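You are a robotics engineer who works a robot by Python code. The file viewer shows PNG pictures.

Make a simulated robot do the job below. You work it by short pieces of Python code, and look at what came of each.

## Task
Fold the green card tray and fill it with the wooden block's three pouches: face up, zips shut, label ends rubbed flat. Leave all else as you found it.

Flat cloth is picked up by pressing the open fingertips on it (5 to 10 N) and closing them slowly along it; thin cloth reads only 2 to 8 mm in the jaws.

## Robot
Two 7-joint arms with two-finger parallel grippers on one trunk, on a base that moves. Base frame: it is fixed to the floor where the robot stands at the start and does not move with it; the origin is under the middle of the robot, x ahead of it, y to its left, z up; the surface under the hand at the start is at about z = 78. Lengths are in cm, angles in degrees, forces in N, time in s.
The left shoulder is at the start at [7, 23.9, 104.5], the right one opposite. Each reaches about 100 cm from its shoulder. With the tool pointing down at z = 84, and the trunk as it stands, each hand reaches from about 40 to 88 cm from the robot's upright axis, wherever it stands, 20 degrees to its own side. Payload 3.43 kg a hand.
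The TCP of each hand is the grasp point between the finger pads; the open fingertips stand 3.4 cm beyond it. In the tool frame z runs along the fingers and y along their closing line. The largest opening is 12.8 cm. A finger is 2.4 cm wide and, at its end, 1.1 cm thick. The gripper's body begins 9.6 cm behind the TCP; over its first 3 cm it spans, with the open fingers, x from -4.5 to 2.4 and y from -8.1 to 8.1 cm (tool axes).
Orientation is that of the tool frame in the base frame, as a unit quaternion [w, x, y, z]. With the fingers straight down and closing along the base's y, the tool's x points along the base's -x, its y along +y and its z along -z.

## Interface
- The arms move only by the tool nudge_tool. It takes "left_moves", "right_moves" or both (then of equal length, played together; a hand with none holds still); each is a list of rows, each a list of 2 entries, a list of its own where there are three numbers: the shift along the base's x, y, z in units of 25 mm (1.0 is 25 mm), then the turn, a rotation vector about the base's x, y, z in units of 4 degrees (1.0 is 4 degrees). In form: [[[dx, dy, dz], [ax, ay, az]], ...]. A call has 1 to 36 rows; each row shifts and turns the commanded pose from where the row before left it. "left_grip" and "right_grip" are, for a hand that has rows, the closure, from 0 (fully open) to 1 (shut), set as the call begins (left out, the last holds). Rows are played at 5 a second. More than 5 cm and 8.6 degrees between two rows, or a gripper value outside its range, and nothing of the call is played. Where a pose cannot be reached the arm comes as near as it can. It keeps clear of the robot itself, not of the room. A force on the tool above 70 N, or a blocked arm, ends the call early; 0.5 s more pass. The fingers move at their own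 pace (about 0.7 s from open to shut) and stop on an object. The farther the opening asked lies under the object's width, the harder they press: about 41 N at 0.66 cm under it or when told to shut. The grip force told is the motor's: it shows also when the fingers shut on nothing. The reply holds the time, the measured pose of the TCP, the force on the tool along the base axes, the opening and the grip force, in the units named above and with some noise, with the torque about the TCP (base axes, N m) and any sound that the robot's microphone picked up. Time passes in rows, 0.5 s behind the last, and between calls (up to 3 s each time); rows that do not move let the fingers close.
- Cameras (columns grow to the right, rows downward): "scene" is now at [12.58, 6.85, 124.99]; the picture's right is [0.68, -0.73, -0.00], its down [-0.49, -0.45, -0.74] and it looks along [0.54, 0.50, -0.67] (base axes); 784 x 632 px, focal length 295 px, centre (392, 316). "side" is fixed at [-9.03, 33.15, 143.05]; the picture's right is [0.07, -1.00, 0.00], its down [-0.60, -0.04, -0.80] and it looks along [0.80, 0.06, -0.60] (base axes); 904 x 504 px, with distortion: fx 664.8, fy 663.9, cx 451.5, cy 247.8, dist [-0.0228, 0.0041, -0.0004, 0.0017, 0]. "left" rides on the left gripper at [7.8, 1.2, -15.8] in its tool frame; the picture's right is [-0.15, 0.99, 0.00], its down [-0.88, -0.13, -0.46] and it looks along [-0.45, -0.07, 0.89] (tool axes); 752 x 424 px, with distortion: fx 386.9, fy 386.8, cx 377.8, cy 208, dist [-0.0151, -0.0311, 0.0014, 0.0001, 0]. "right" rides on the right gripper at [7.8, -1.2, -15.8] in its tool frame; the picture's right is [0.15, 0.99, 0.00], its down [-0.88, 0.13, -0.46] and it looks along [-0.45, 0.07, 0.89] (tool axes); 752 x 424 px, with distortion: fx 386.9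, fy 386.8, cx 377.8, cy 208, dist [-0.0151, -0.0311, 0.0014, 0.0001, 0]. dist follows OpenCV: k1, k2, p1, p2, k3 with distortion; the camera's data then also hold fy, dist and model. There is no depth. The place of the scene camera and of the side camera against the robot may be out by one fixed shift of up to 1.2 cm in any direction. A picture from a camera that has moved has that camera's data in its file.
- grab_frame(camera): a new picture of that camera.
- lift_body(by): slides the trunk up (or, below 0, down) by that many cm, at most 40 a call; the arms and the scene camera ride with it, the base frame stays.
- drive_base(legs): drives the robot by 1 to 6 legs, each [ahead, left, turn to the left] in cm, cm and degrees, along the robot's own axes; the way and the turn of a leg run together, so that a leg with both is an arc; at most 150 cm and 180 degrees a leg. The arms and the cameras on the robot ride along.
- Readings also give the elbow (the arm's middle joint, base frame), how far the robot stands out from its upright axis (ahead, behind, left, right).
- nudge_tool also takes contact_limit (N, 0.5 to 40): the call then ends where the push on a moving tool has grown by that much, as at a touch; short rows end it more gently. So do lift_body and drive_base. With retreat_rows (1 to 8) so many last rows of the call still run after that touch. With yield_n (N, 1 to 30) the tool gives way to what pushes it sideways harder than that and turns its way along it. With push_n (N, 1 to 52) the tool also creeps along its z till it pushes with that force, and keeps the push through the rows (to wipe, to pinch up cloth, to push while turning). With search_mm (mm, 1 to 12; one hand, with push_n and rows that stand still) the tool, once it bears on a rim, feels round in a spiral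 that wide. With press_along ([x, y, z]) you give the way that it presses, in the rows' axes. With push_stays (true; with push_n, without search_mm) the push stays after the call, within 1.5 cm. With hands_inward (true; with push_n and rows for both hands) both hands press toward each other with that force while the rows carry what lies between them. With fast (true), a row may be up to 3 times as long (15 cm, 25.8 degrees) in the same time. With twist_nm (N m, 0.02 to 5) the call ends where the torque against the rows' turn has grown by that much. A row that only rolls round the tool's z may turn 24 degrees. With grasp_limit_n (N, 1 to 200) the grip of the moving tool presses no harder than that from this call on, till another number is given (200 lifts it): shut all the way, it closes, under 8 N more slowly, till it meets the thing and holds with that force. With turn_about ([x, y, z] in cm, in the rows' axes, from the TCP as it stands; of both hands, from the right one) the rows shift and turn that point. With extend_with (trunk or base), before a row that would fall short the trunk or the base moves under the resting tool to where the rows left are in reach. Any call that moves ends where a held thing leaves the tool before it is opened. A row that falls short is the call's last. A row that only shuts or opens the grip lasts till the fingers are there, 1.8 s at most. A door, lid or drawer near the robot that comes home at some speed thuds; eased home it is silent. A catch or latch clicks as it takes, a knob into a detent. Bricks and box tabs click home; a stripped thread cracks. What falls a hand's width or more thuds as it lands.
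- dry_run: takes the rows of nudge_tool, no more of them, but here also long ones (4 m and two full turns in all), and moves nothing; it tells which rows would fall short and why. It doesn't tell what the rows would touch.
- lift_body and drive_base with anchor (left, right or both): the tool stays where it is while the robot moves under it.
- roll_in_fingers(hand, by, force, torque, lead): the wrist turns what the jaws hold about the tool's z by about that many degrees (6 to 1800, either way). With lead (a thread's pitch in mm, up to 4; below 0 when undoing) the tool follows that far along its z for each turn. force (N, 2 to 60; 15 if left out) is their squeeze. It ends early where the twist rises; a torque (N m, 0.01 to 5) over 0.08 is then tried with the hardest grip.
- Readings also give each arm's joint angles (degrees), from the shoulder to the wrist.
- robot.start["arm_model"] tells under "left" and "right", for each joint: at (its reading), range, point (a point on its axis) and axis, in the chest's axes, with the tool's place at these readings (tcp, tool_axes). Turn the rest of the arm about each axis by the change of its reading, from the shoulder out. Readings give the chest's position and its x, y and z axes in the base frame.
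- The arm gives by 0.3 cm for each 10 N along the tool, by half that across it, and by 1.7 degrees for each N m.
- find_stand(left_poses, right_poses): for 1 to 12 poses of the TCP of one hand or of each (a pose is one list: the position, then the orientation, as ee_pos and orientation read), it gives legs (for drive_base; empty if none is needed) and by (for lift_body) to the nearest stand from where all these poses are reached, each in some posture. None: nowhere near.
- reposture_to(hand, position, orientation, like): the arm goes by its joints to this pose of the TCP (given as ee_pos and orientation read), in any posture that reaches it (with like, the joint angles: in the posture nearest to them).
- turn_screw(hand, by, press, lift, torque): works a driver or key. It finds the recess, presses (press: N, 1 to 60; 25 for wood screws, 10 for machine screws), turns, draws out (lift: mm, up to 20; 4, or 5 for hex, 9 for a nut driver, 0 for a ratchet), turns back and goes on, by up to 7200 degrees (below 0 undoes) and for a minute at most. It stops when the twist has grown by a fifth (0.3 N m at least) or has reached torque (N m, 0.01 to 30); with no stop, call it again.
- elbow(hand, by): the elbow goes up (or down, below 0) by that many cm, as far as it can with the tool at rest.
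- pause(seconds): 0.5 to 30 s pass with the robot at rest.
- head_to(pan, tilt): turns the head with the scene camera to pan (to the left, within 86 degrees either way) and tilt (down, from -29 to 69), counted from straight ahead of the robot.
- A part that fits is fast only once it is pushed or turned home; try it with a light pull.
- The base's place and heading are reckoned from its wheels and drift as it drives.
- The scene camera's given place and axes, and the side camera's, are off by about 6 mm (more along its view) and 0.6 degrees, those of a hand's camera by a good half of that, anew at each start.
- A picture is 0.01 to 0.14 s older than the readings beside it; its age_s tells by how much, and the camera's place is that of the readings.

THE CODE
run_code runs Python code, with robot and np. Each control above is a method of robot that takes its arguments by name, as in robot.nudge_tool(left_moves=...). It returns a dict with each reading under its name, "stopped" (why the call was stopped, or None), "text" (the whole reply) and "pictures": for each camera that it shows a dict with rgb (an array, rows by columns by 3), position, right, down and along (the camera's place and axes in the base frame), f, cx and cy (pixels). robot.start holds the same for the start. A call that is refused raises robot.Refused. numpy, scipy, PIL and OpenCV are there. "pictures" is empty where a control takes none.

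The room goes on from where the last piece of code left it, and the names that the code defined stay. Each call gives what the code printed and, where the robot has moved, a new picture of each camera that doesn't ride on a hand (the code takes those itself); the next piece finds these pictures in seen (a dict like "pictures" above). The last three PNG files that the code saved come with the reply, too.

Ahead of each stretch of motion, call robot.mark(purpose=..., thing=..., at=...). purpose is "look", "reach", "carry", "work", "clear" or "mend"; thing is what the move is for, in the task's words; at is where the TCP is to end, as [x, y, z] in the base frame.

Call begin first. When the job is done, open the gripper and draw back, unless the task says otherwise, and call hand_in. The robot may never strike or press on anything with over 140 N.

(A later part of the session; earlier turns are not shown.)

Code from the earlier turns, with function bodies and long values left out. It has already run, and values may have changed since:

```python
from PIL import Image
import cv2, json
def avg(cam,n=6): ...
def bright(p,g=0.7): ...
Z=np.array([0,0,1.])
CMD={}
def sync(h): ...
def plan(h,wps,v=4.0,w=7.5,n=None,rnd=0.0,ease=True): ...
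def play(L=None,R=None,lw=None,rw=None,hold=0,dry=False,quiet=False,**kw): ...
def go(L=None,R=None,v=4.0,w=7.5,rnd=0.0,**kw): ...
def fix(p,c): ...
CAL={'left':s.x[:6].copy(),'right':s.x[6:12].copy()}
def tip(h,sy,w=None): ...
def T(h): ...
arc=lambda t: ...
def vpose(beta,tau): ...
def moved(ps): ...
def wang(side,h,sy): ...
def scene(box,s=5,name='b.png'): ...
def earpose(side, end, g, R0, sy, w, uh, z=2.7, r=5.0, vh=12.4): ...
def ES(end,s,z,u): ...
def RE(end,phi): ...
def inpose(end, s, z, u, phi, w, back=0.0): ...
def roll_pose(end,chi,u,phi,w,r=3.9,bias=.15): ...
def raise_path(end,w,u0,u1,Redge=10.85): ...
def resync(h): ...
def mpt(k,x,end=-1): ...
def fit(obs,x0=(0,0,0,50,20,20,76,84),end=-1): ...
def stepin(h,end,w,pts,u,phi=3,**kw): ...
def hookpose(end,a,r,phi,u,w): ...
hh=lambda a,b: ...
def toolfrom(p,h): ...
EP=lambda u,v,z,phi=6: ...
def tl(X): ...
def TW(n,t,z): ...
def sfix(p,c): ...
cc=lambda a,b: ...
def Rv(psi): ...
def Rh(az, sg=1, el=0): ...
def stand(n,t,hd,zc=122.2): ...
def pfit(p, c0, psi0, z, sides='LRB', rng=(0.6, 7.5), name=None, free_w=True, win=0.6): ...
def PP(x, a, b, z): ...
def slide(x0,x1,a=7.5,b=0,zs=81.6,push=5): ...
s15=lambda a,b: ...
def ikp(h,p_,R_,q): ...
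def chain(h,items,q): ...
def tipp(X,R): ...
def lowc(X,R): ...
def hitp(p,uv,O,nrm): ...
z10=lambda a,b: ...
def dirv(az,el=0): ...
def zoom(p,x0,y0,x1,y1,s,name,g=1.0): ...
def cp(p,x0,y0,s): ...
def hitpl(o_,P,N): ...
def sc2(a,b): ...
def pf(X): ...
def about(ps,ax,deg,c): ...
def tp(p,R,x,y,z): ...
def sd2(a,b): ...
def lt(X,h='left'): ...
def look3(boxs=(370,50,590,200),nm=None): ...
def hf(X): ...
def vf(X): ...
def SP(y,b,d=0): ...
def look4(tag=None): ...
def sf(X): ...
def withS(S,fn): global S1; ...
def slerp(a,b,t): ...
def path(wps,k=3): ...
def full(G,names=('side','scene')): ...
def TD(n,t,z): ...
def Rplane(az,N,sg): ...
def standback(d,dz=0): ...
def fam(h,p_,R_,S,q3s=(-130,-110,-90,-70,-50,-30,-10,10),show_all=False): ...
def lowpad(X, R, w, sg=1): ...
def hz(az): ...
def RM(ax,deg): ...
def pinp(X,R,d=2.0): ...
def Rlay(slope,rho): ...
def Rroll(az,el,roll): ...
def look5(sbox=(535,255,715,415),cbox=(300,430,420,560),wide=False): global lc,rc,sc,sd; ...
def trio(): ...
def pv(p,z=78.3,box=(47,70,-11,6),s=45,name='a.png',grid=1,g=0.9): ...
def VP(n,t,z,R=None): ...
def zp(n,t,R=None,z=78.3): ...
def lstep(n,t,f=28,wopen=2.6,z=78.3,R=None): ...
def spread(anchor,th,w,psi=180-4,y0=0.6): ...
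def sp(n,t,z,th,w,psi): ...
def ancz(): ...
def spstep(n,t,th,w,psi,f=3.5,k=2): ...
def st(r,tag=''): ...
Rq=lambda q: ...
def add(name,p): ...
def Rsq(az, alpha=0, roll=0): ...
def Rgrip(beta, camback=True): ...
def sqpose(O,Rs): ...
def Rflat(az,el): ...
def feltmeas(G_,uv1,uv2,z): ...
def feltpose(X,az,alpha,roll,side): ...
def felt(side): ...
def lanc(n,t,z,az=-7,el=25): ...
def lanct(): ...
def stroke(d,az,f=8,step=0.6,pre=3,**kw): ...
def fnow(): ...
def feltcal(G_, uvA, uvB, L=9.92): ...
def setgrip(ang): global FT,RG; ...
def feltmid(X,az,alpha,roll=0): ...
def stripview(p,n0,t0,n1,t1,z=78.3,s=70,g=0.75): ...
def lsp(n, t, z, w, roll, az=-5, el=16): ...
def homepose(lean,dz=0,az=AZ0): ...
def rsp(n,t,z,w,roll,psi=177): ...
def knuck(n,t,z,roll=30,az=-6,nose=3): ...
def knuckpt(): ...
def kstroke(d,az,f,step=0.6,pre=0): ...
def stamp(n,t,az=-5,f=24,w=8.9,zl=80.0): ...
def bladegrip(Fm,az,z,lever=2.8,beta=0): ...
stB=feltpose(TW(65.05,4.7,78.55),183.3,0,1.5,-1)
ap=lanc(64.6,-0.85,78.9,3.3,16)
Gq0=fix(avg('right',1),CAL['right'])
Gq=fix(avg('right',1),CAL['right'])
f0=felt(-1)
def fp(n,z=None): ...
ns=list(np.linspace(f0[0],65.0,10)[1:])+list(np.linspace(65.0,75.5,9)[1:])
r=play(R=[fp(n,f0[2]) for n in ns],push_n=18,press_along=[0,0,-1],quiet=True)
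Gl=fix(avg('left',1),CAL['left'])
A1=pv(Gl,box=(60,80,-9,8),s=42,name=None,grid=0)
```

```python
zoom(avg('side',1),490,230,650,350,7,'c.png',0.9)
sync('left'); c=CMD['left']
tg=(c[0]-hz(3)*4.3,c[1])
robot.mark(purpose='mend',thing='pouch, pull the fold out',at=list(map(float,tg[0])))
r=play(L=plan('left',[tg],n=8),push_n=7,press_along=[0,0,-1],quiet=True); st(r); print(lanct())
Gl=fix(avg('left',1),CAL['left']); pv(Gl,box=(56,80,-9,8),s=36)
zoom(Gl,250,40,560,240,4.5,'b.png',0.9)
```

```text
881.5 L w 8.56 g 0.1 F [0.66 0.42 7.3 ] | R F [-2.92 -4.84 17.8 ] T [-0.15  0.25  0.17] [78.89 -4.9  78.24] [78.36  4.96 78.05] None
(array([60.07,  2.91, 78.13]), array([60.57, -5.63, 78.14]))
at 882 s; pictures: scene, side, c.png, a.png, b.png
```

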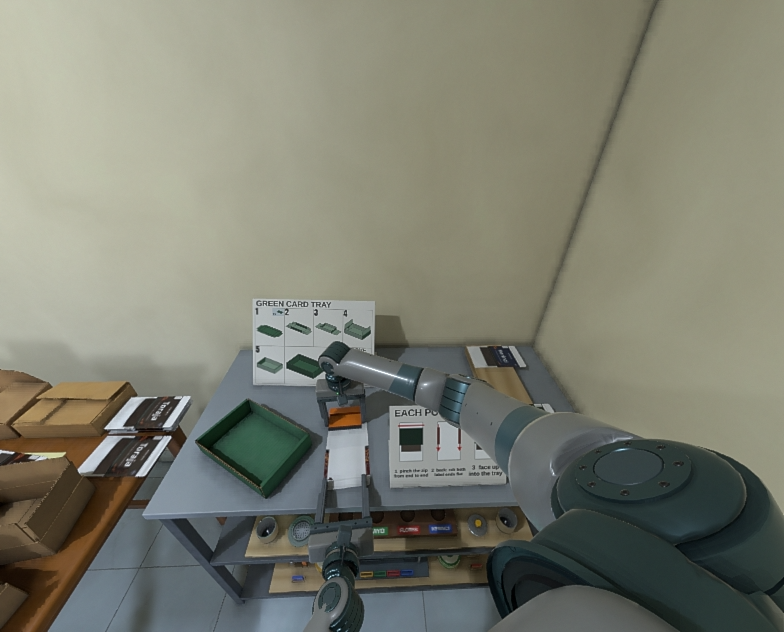

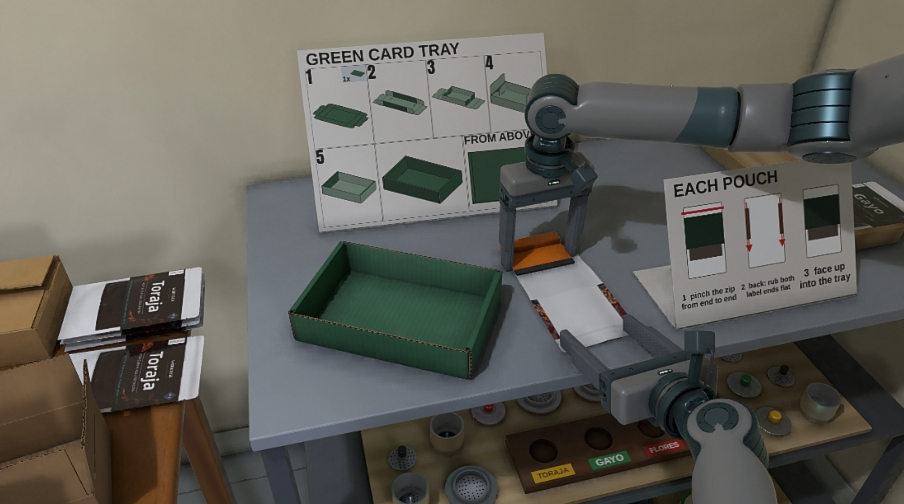

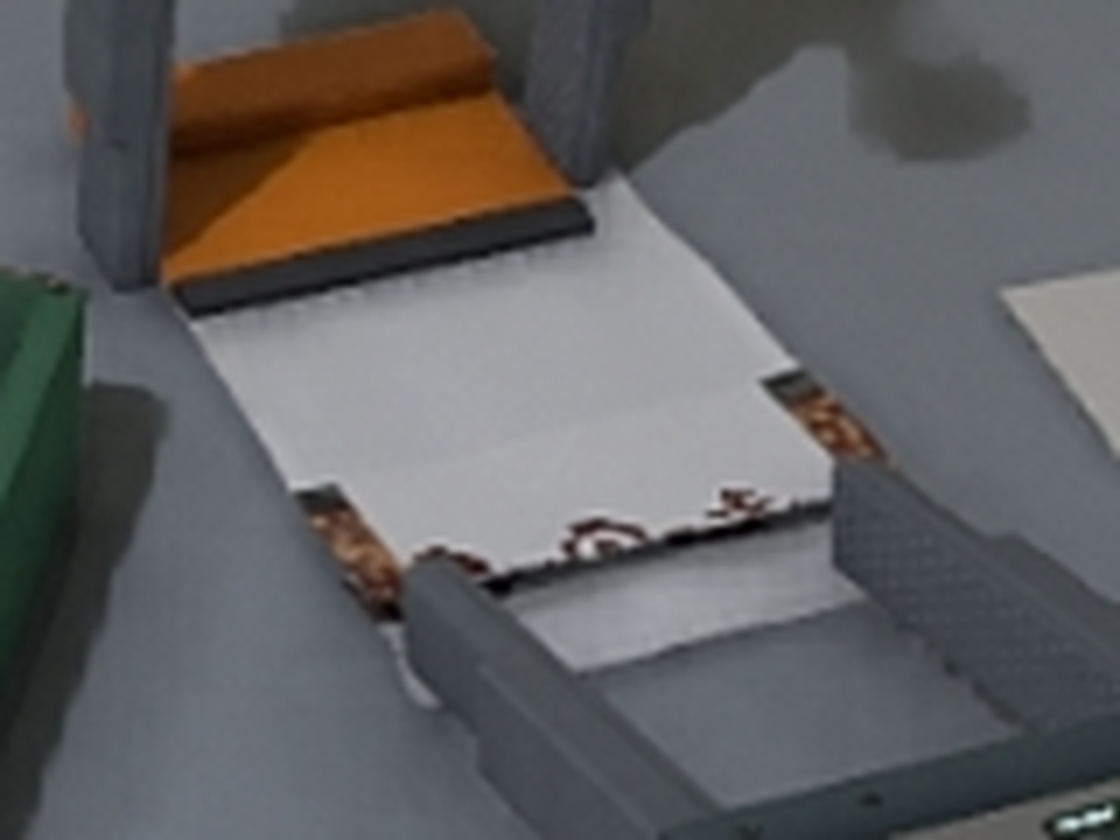

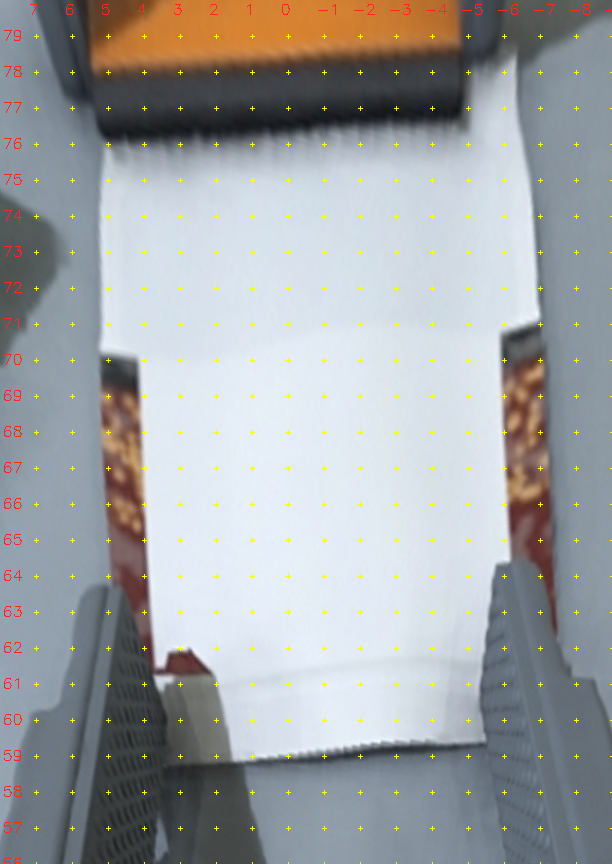

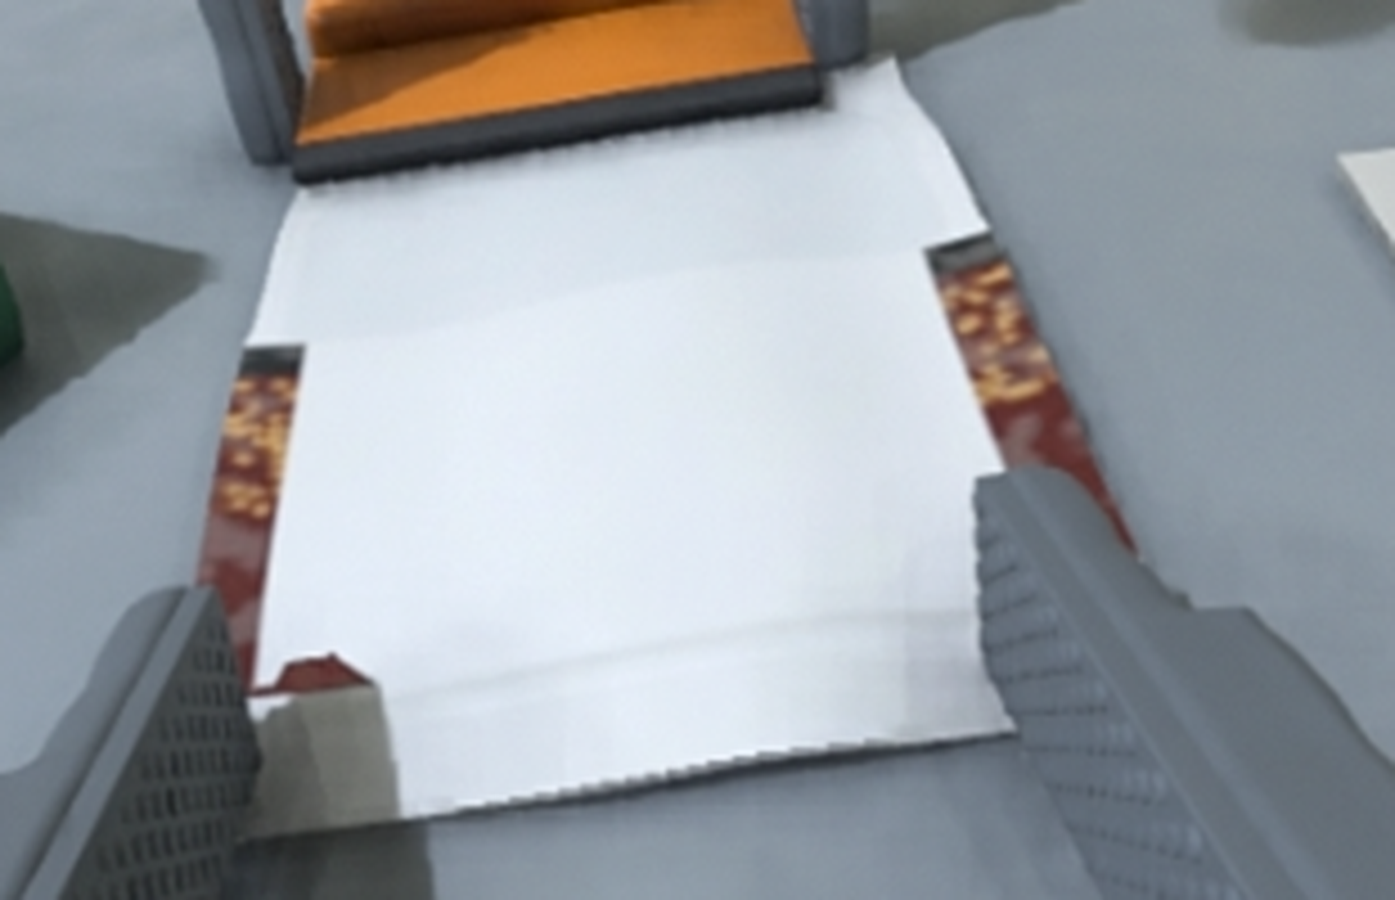

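```python
sync('right'); c=CMD['right']
w1=feltpose(TW(62.0,-7.45,79.5),183,2,-1.3,1); w2=feltpose(TW(61.3,-7.5,78.55),183,0,-1.3,1)
robot.mark(purpose='reach',thing='right label end',at=list(map(float,w2[0])))
r=play(R=[(c[0]+Z*0.8,c[1]),(c[0]+Z*1.7,c[1])],quiet=True)
r=go(R=[w1,w2],v=2.2,w=4,rnd=0.5,quiet=True); st(r); print(felt(-1),felt(1))
Gq0=fix(avg('right',1),CAL['right'])
r=play(L=[CMD['left']]*2,push_n=10,press_along=[0,0,-1],push_stays=True,quiet=True)
r=stroke(12.0,3.0,f=20,step=0.6,pre=3)
Gl=fix(avg('left',1),CAL['left'])
Image.fromarray(np.hstack([pv(Gq0,box=(56,78,-10,7),s=38,name=None),pv(Gl,box=(56,78,-10,7),s=38,name=None)])).save('a.png')
zoom(Gl,250,40,560,240,4.5,'b.png',0.9)
```

```text
886.0 L w 8.56 g 0.2 F [-0.76 -0.07  9.3 ] | R F [0.98 0.11 7.4 ] T [-0.24  0.06  0.06] [63.87 -7.41 78.04] [63.42  2.45 78.14] None
[60.6   2.51 78.01] [61.05 -7.38 77.91]
 892.7 L w 8.54 g 0.0 F [ 2.59 -0.1  10.6 ] | R F [-10.91   0.04  20.7 ] T [-0.35  0.33 -0.26] [75.51 -6.77 78.07] [75.12  3.09 78.17] None
[72.3   3.17 78.06] [72.69 -6.72 77.96] (array([59.9 ,  3.08, 78.13]), array([60.45, -5.44, 78.13]))
at 893 s; pictures: scene, side, a.png, b.png
```

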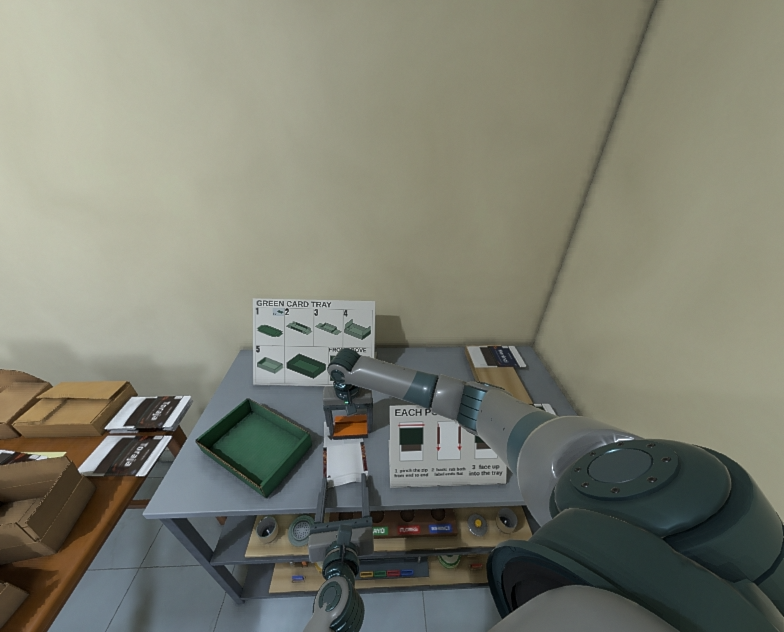

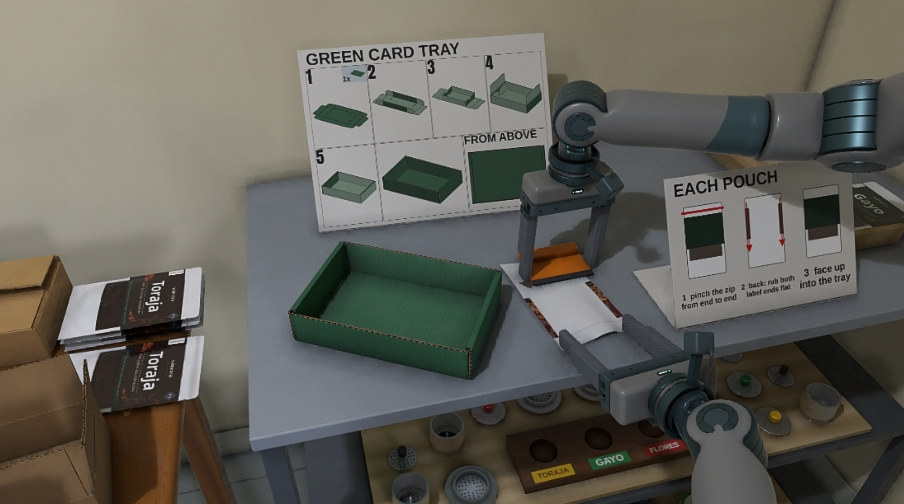

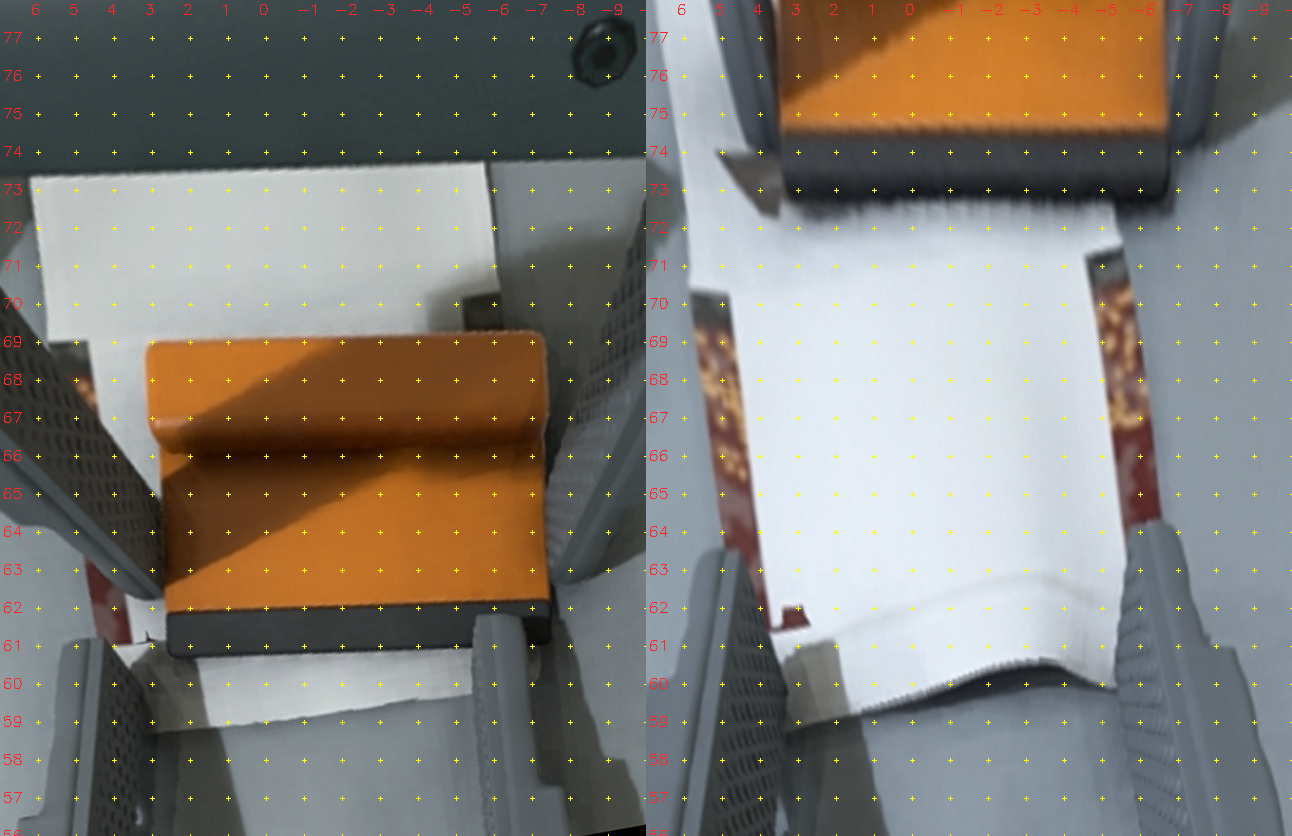

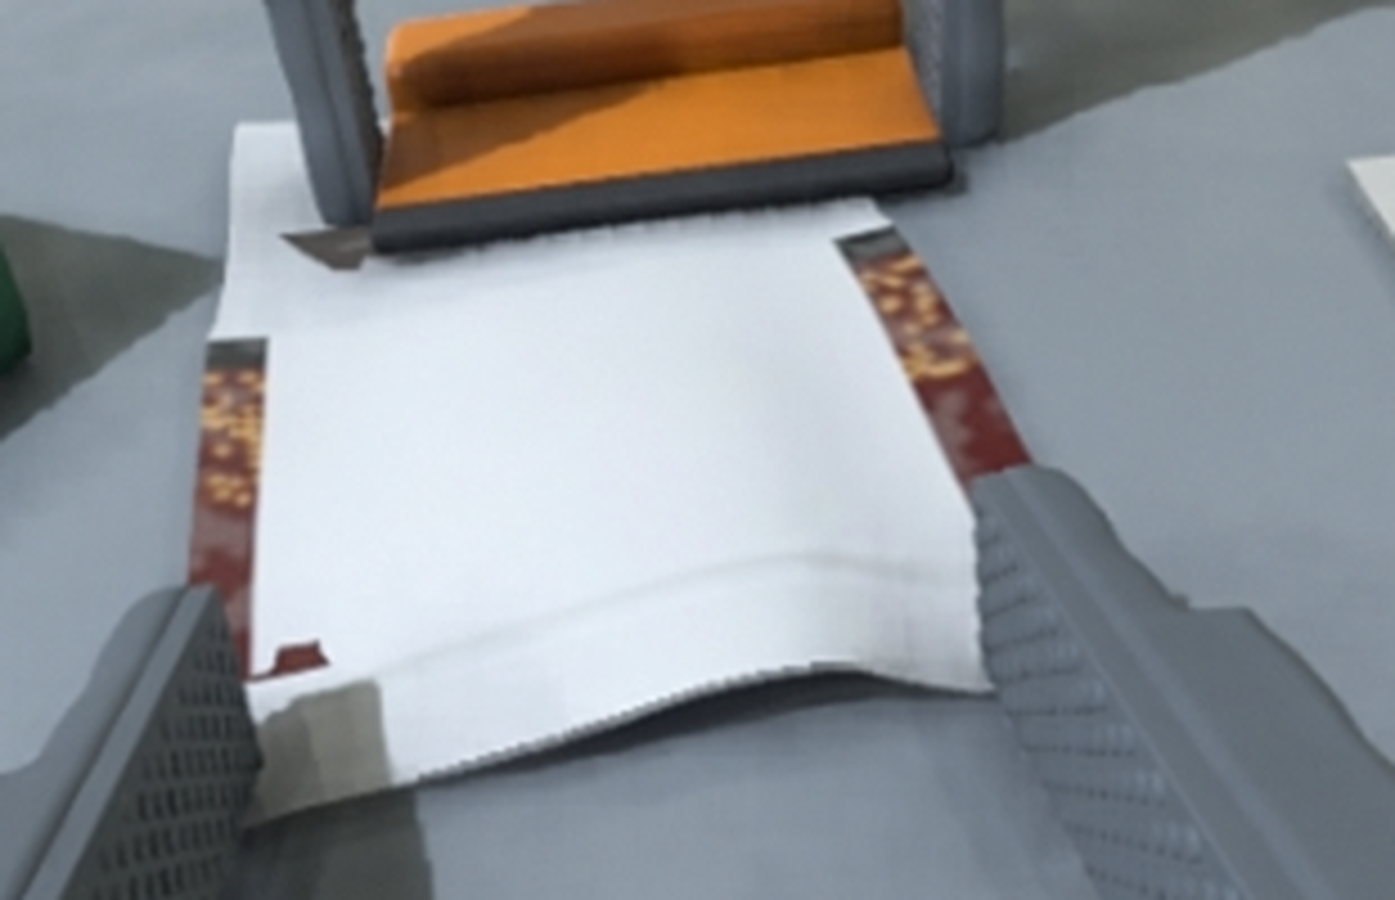

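```python
sync('right'); sync('left'); c=CMD['right']; cl=CMD['left']
robot.mark(purpose='clear',thing='pouch',at=list(map(float,c[0]+Z*0.7)))
r=play(R=[(c[0]+Z*0.7,c[1])],L=[(cl[0]+Z*0.45,cl[1])],quiet=True); st(r); print(felt(-1),felt(1),lanct())
ims=[];names=[]
for k in ['G23','G24','G25','G26','G27','G28','G29','G30','G31','G32','G33','G34']:
    v=globals()[k]
    for cam in ('right',):
        if isinstance(v,dict) and cam in v and isinstance(v[cam],dict):
            im=bright(v[cam],0.8)['rgb'].astype(np.uint8); im=cv2.resize(im,(500,282)); cv2.putText(im,k,(5,20),0,0.7,(255,255,0),2); ims.append(im)
while len(ims)%3: ims.append(np.zeros_like(ims[0]))
Image.fromarray(np.vstack([np.hstack(ims[i:i+3]) for i in range(0,len(ims),3)])).save('a.png')
```

```text
893.6 L w 8.52 g 0.2 F [0.63 0.32 2.4 ] | R F [-2.01  1.27  3.9 ] T [-0.11  0.13 -0.09] [75.88 -6.77 77.93] [75.45  3.09 78.06] None
[72.63  3.16 77.94] [73.06 -6.73 77.81] (array([59.83,  3.07, 78.15]), array([60.37, -5.43, 78.18]))
at 894 s; pictures: scene, side, a.png
```

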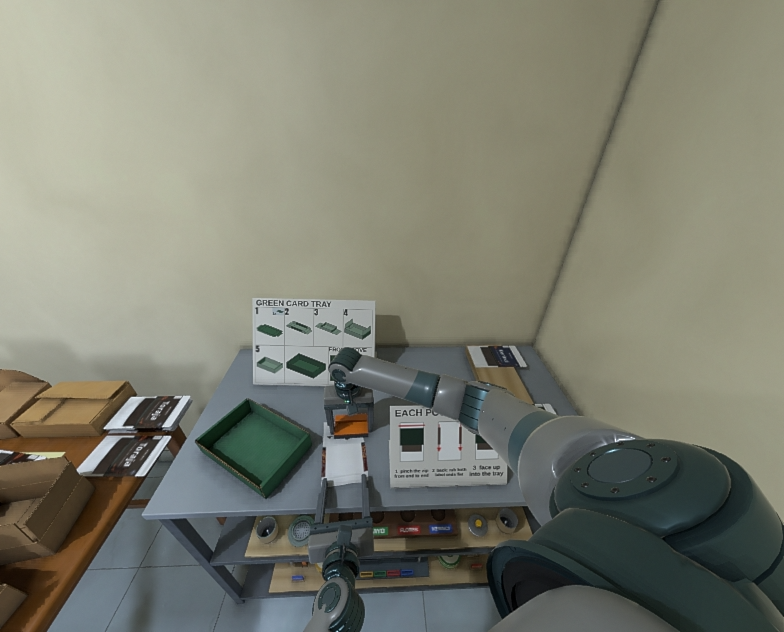

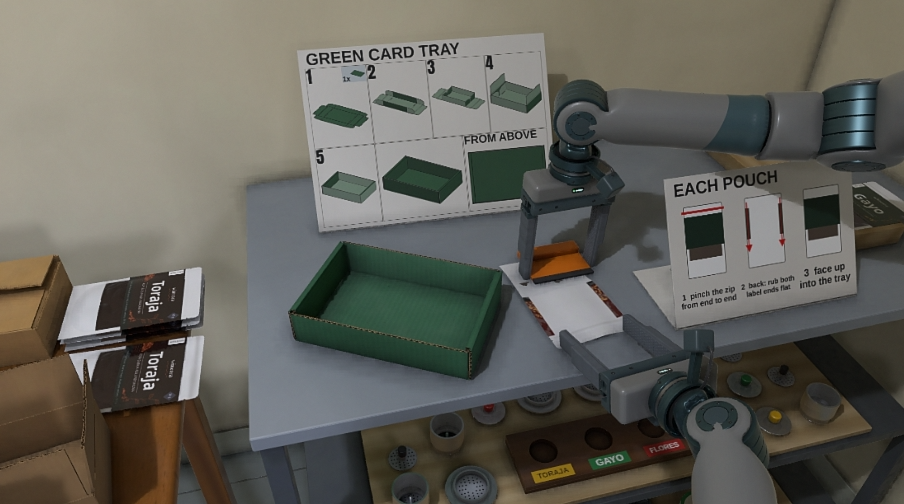

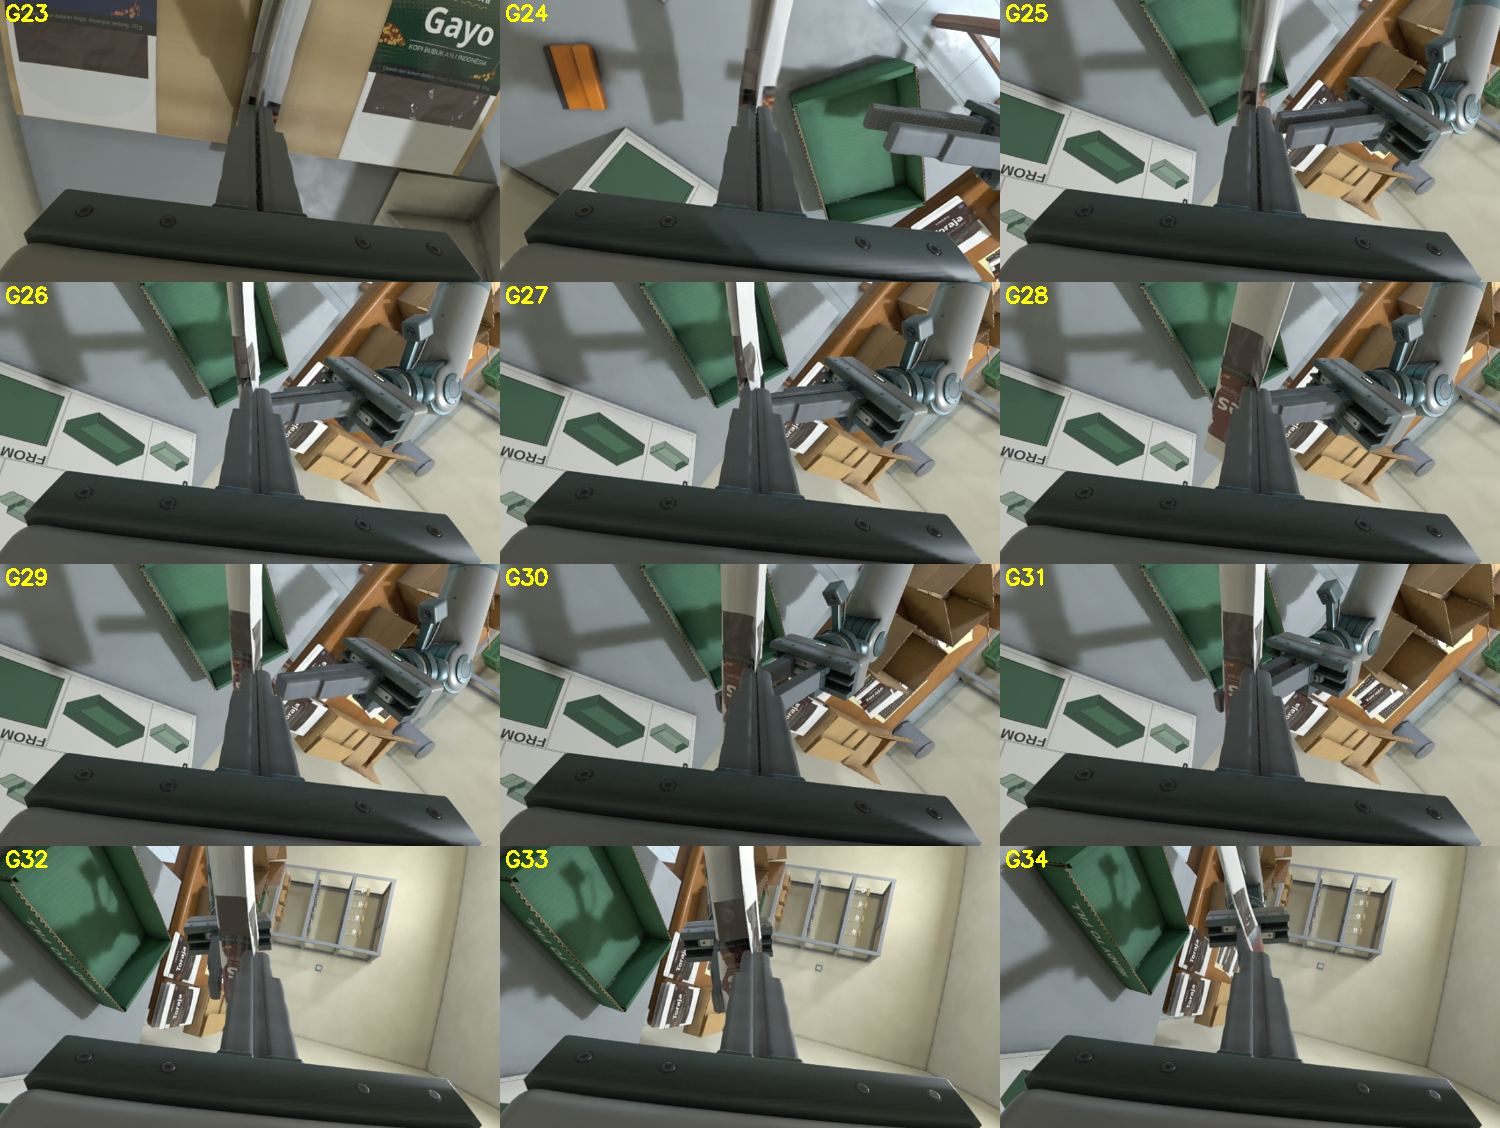

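```python
from PIL import Image
for c in ('left','right','side'):
    r=robot.grab_frame(camera=c)
    Image.fromarray(r['pictures'][c]['rgb']).save(f'/tmp/now_{c}.png')
print(r['text'])
```

```text
taken
at 898 s; pictures: now_left.png, now_right.png, now_side.png
```

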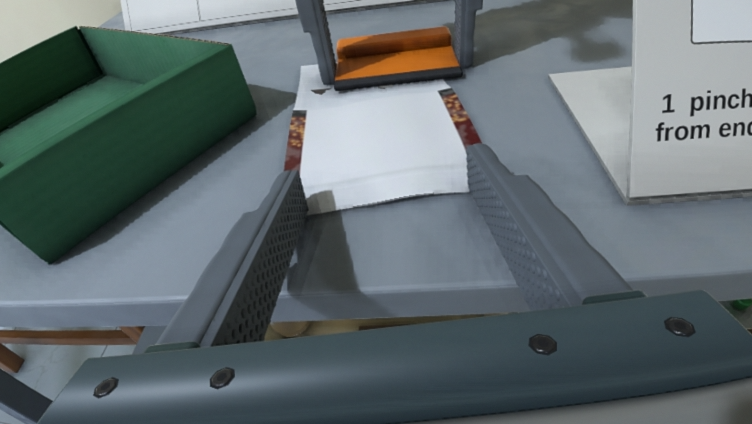

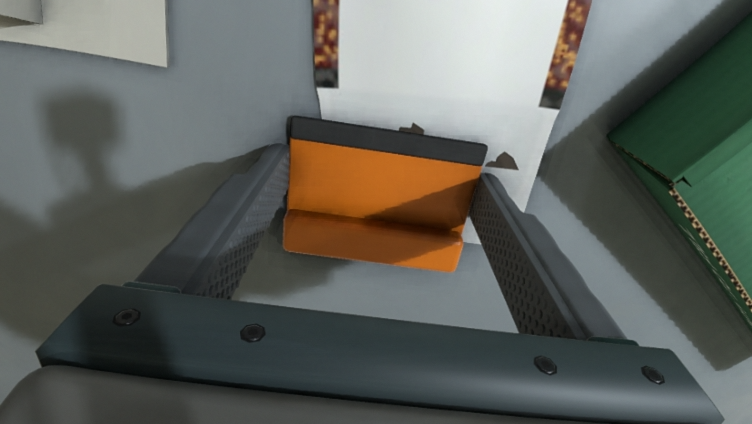

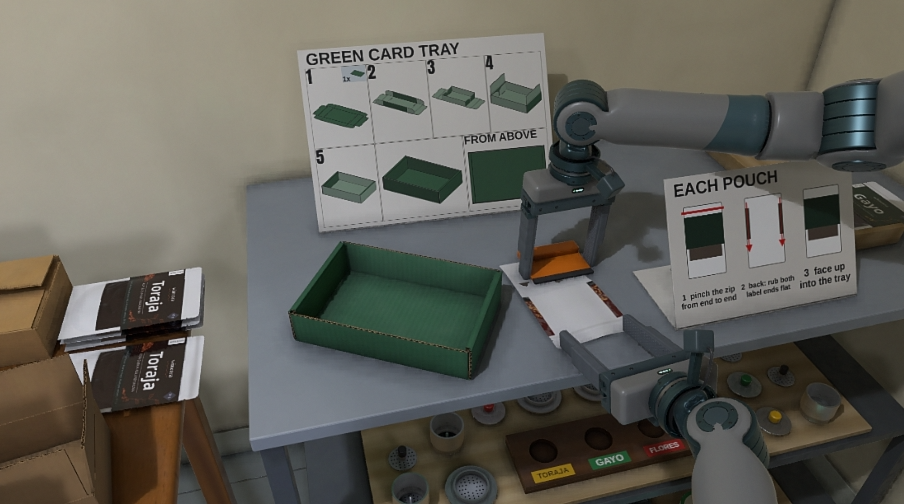

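```python
pr=fix(avg('right',6),CAL['right']); pl=fix(avg('left',6),CAL['left'])
zoom(pr,280,0,620,200,3.5,'a.png',0.8)
zoom(pl,260,50,520,230,4.5,'b.png',0.8)
ps=avg('side',8); zoom(ps,660,160,870,330,6,'c.png')
```

```text
at 908 s; pictures: a.png, b.png, c.png
```

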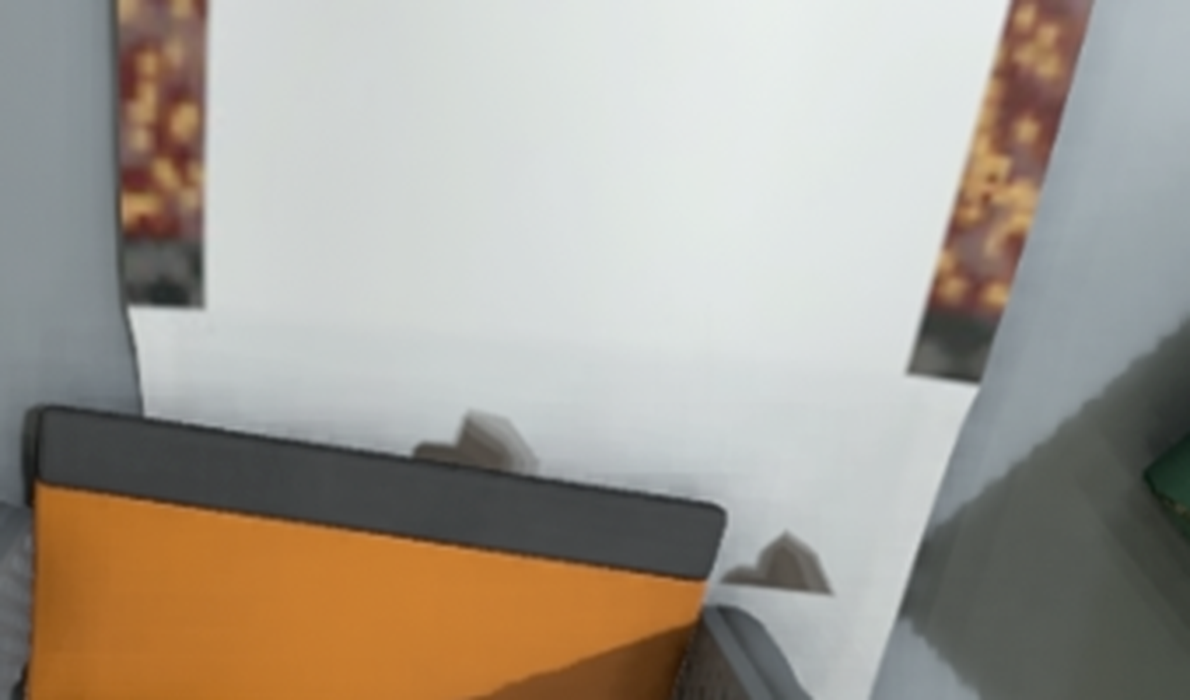

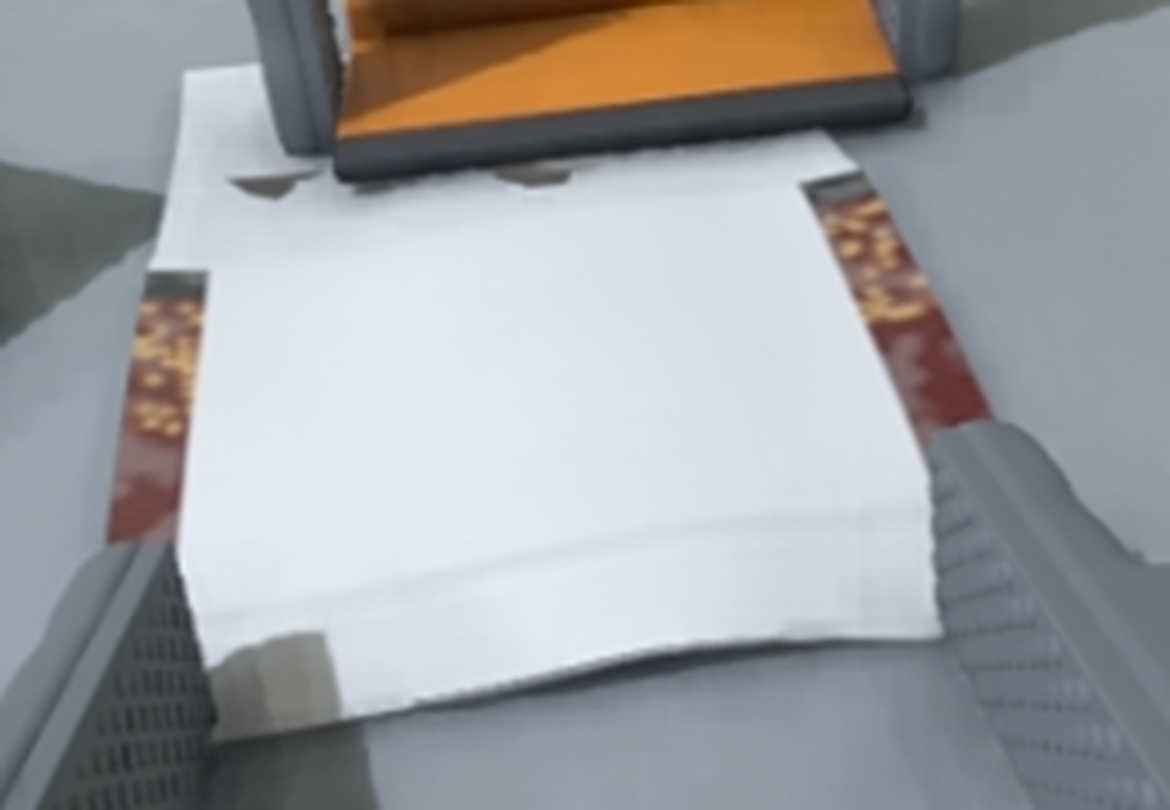

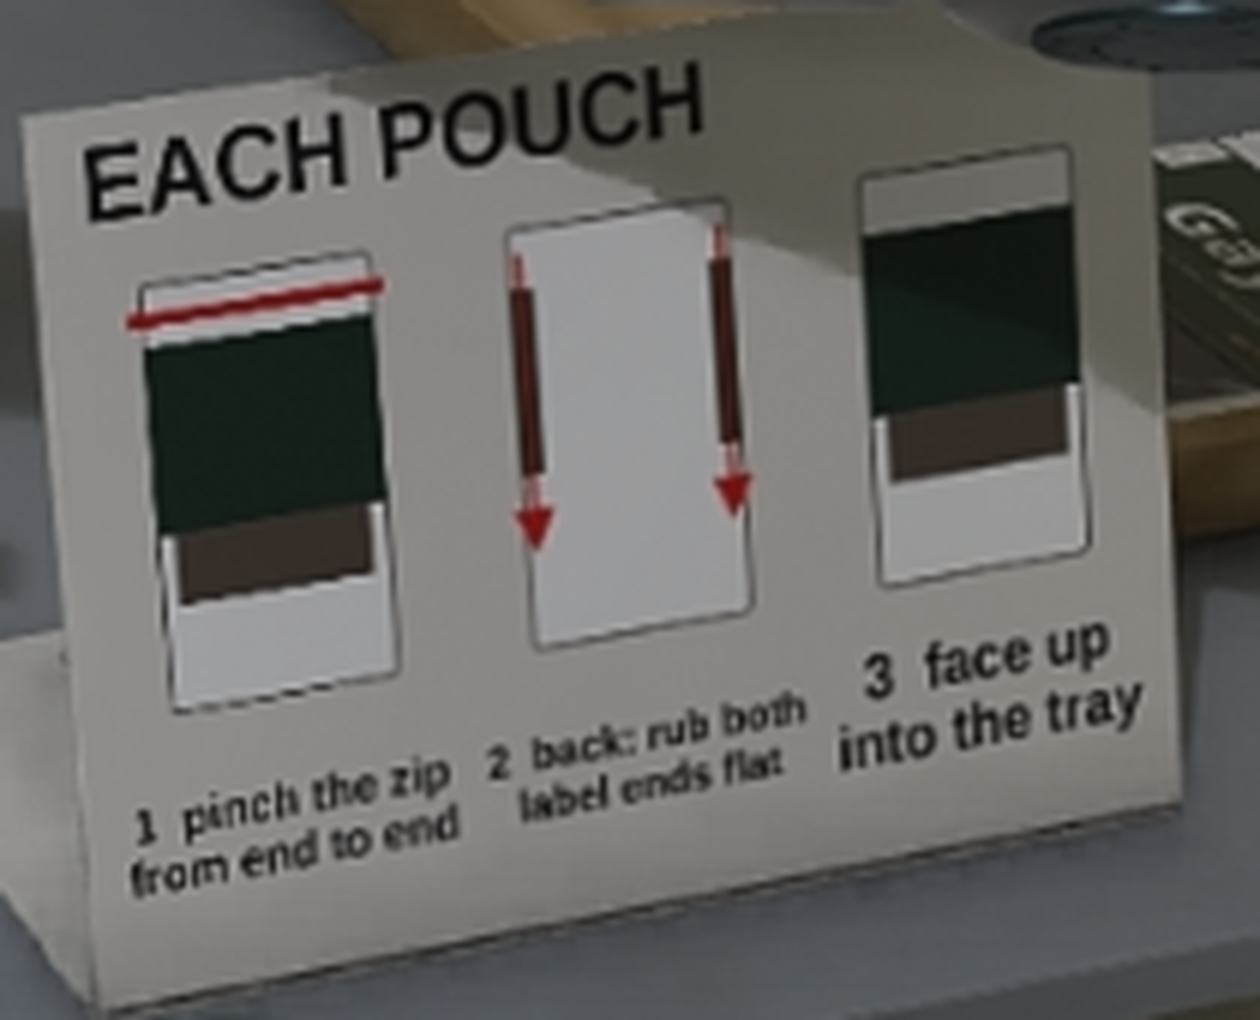

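```python
pr=fix(avg('right',4),CAL['right']); pl=fix(avg('left',4),CAL['left'])
a=pv(pr,z=78.4,box=(63,82,-10,10),s=40,name='a.png')
b=pv(pl,z=78.3,box=(56,80,-10,10),s=40,name='b.png')
print(felt(-1),felt(1),tl(tip('right',-1)),tl(tip('right',1)),lanct())
zoom(pr,250,90,530,290,4,'c.png',0.8)
```

```text
[72.63  3.16 77.94] [73.06 -6.73 77.81] [75.88 -6.77 77.93] [75.45  3.09 78.06] (array([59.83,  3.07, 78.15]), array([60.37, -5.43, 78.18]))
at 913 s; pictures: a.png, b.png, c.png
```

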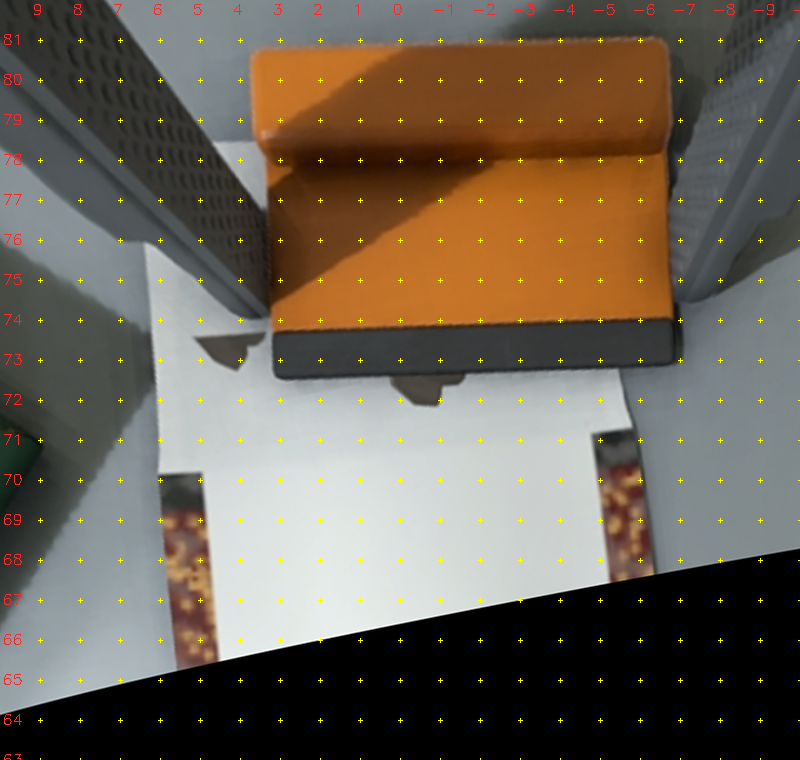

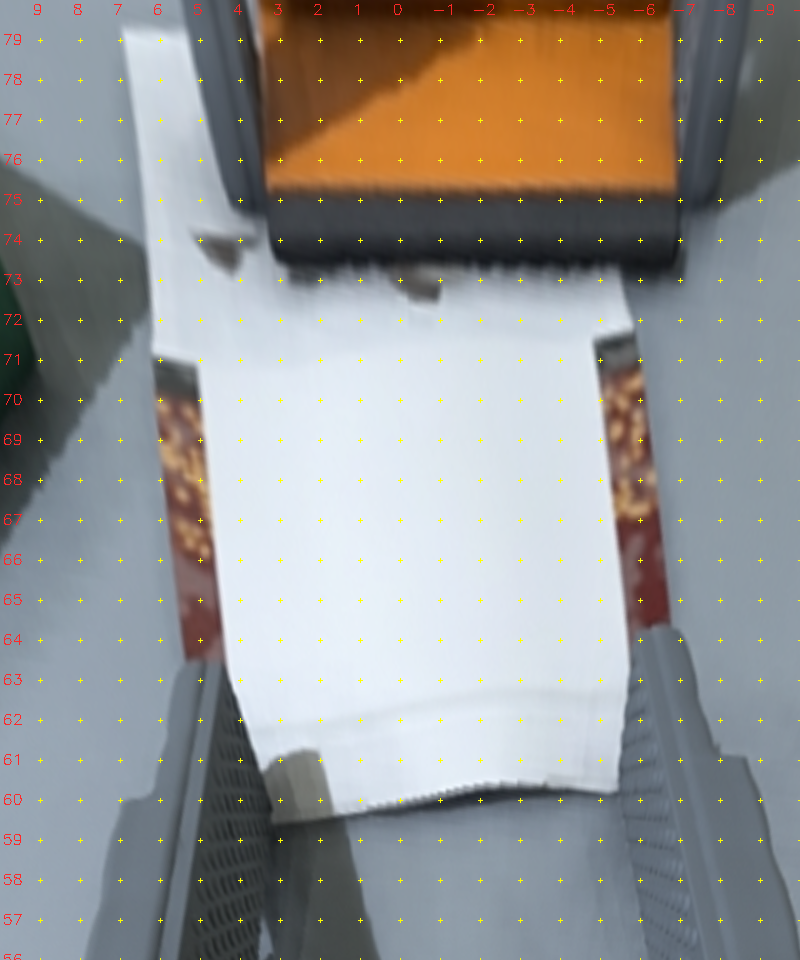

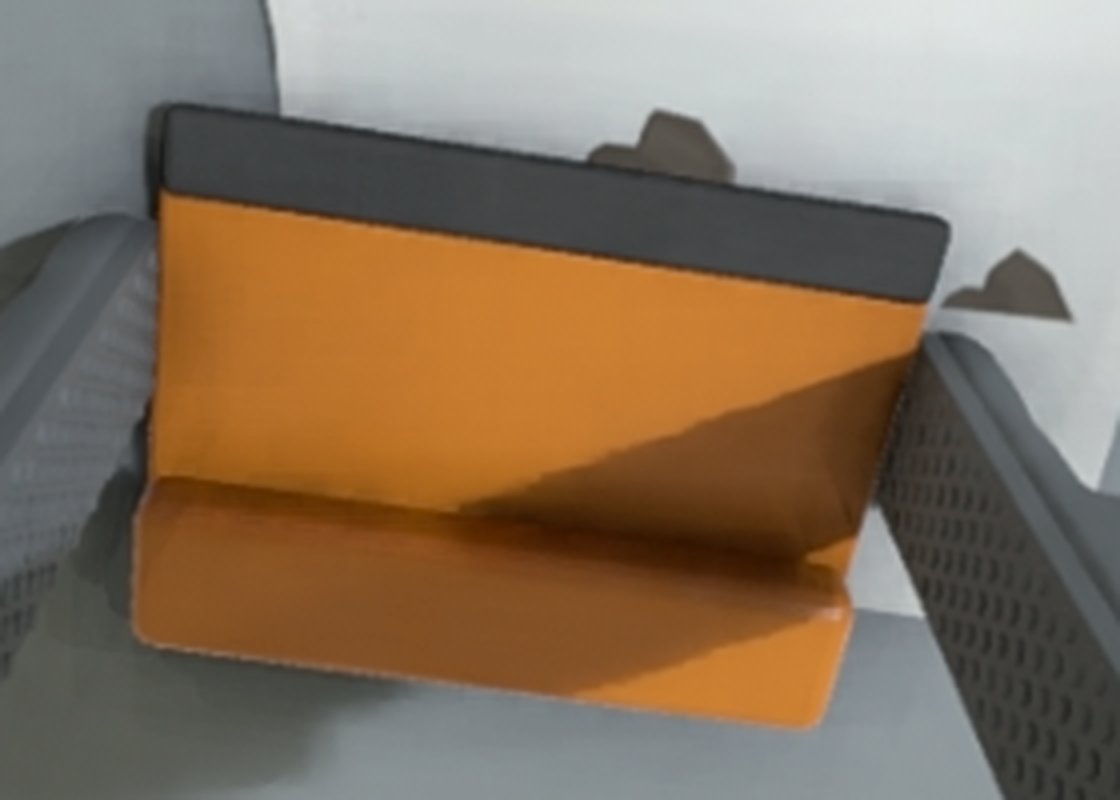

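```python
sync('right'); p0,R0=CMD['right']
mid=(tip('right',-1)+tip('right',1))/2
Rn=Rsq(182.4,0)@Rgrip(0,False)
Fm=np.array([72.75,-1.85])
ps=tipp(TW(Fm[0],Fm[1],78.38)-hz(182.4)*1.65,Rn)
robot.mark(purpose='mend',thing='squeegee, seat it anew in the jaws',at=list(map(float,ps[0])))
r=play(R=[CMD['right']]*2+plan('right',[ps],n=3)+[ps],rw=11.0,quiet=True); st(r)
p=fix(avg('left',2),CAL['left']); zoom(p,280,10,500,120,5,'a.png',0.8)
p=fix(avg('right',2),CAL['right']); pv(p,z=78.5,box=(66,82,-10,8),s=45,name='b.png')
```

```text
915.6 L w 8.52 g 0.1 F [0.15 0.48 4.  ] | R F [0.15 0.79 0.  ] T [ 0.01 -0.    0.03] [74.68 -7.27 78.39] [74.16  3.7  78.41] None
at 916 s; pictures: scene, side, a.png, b.png
```

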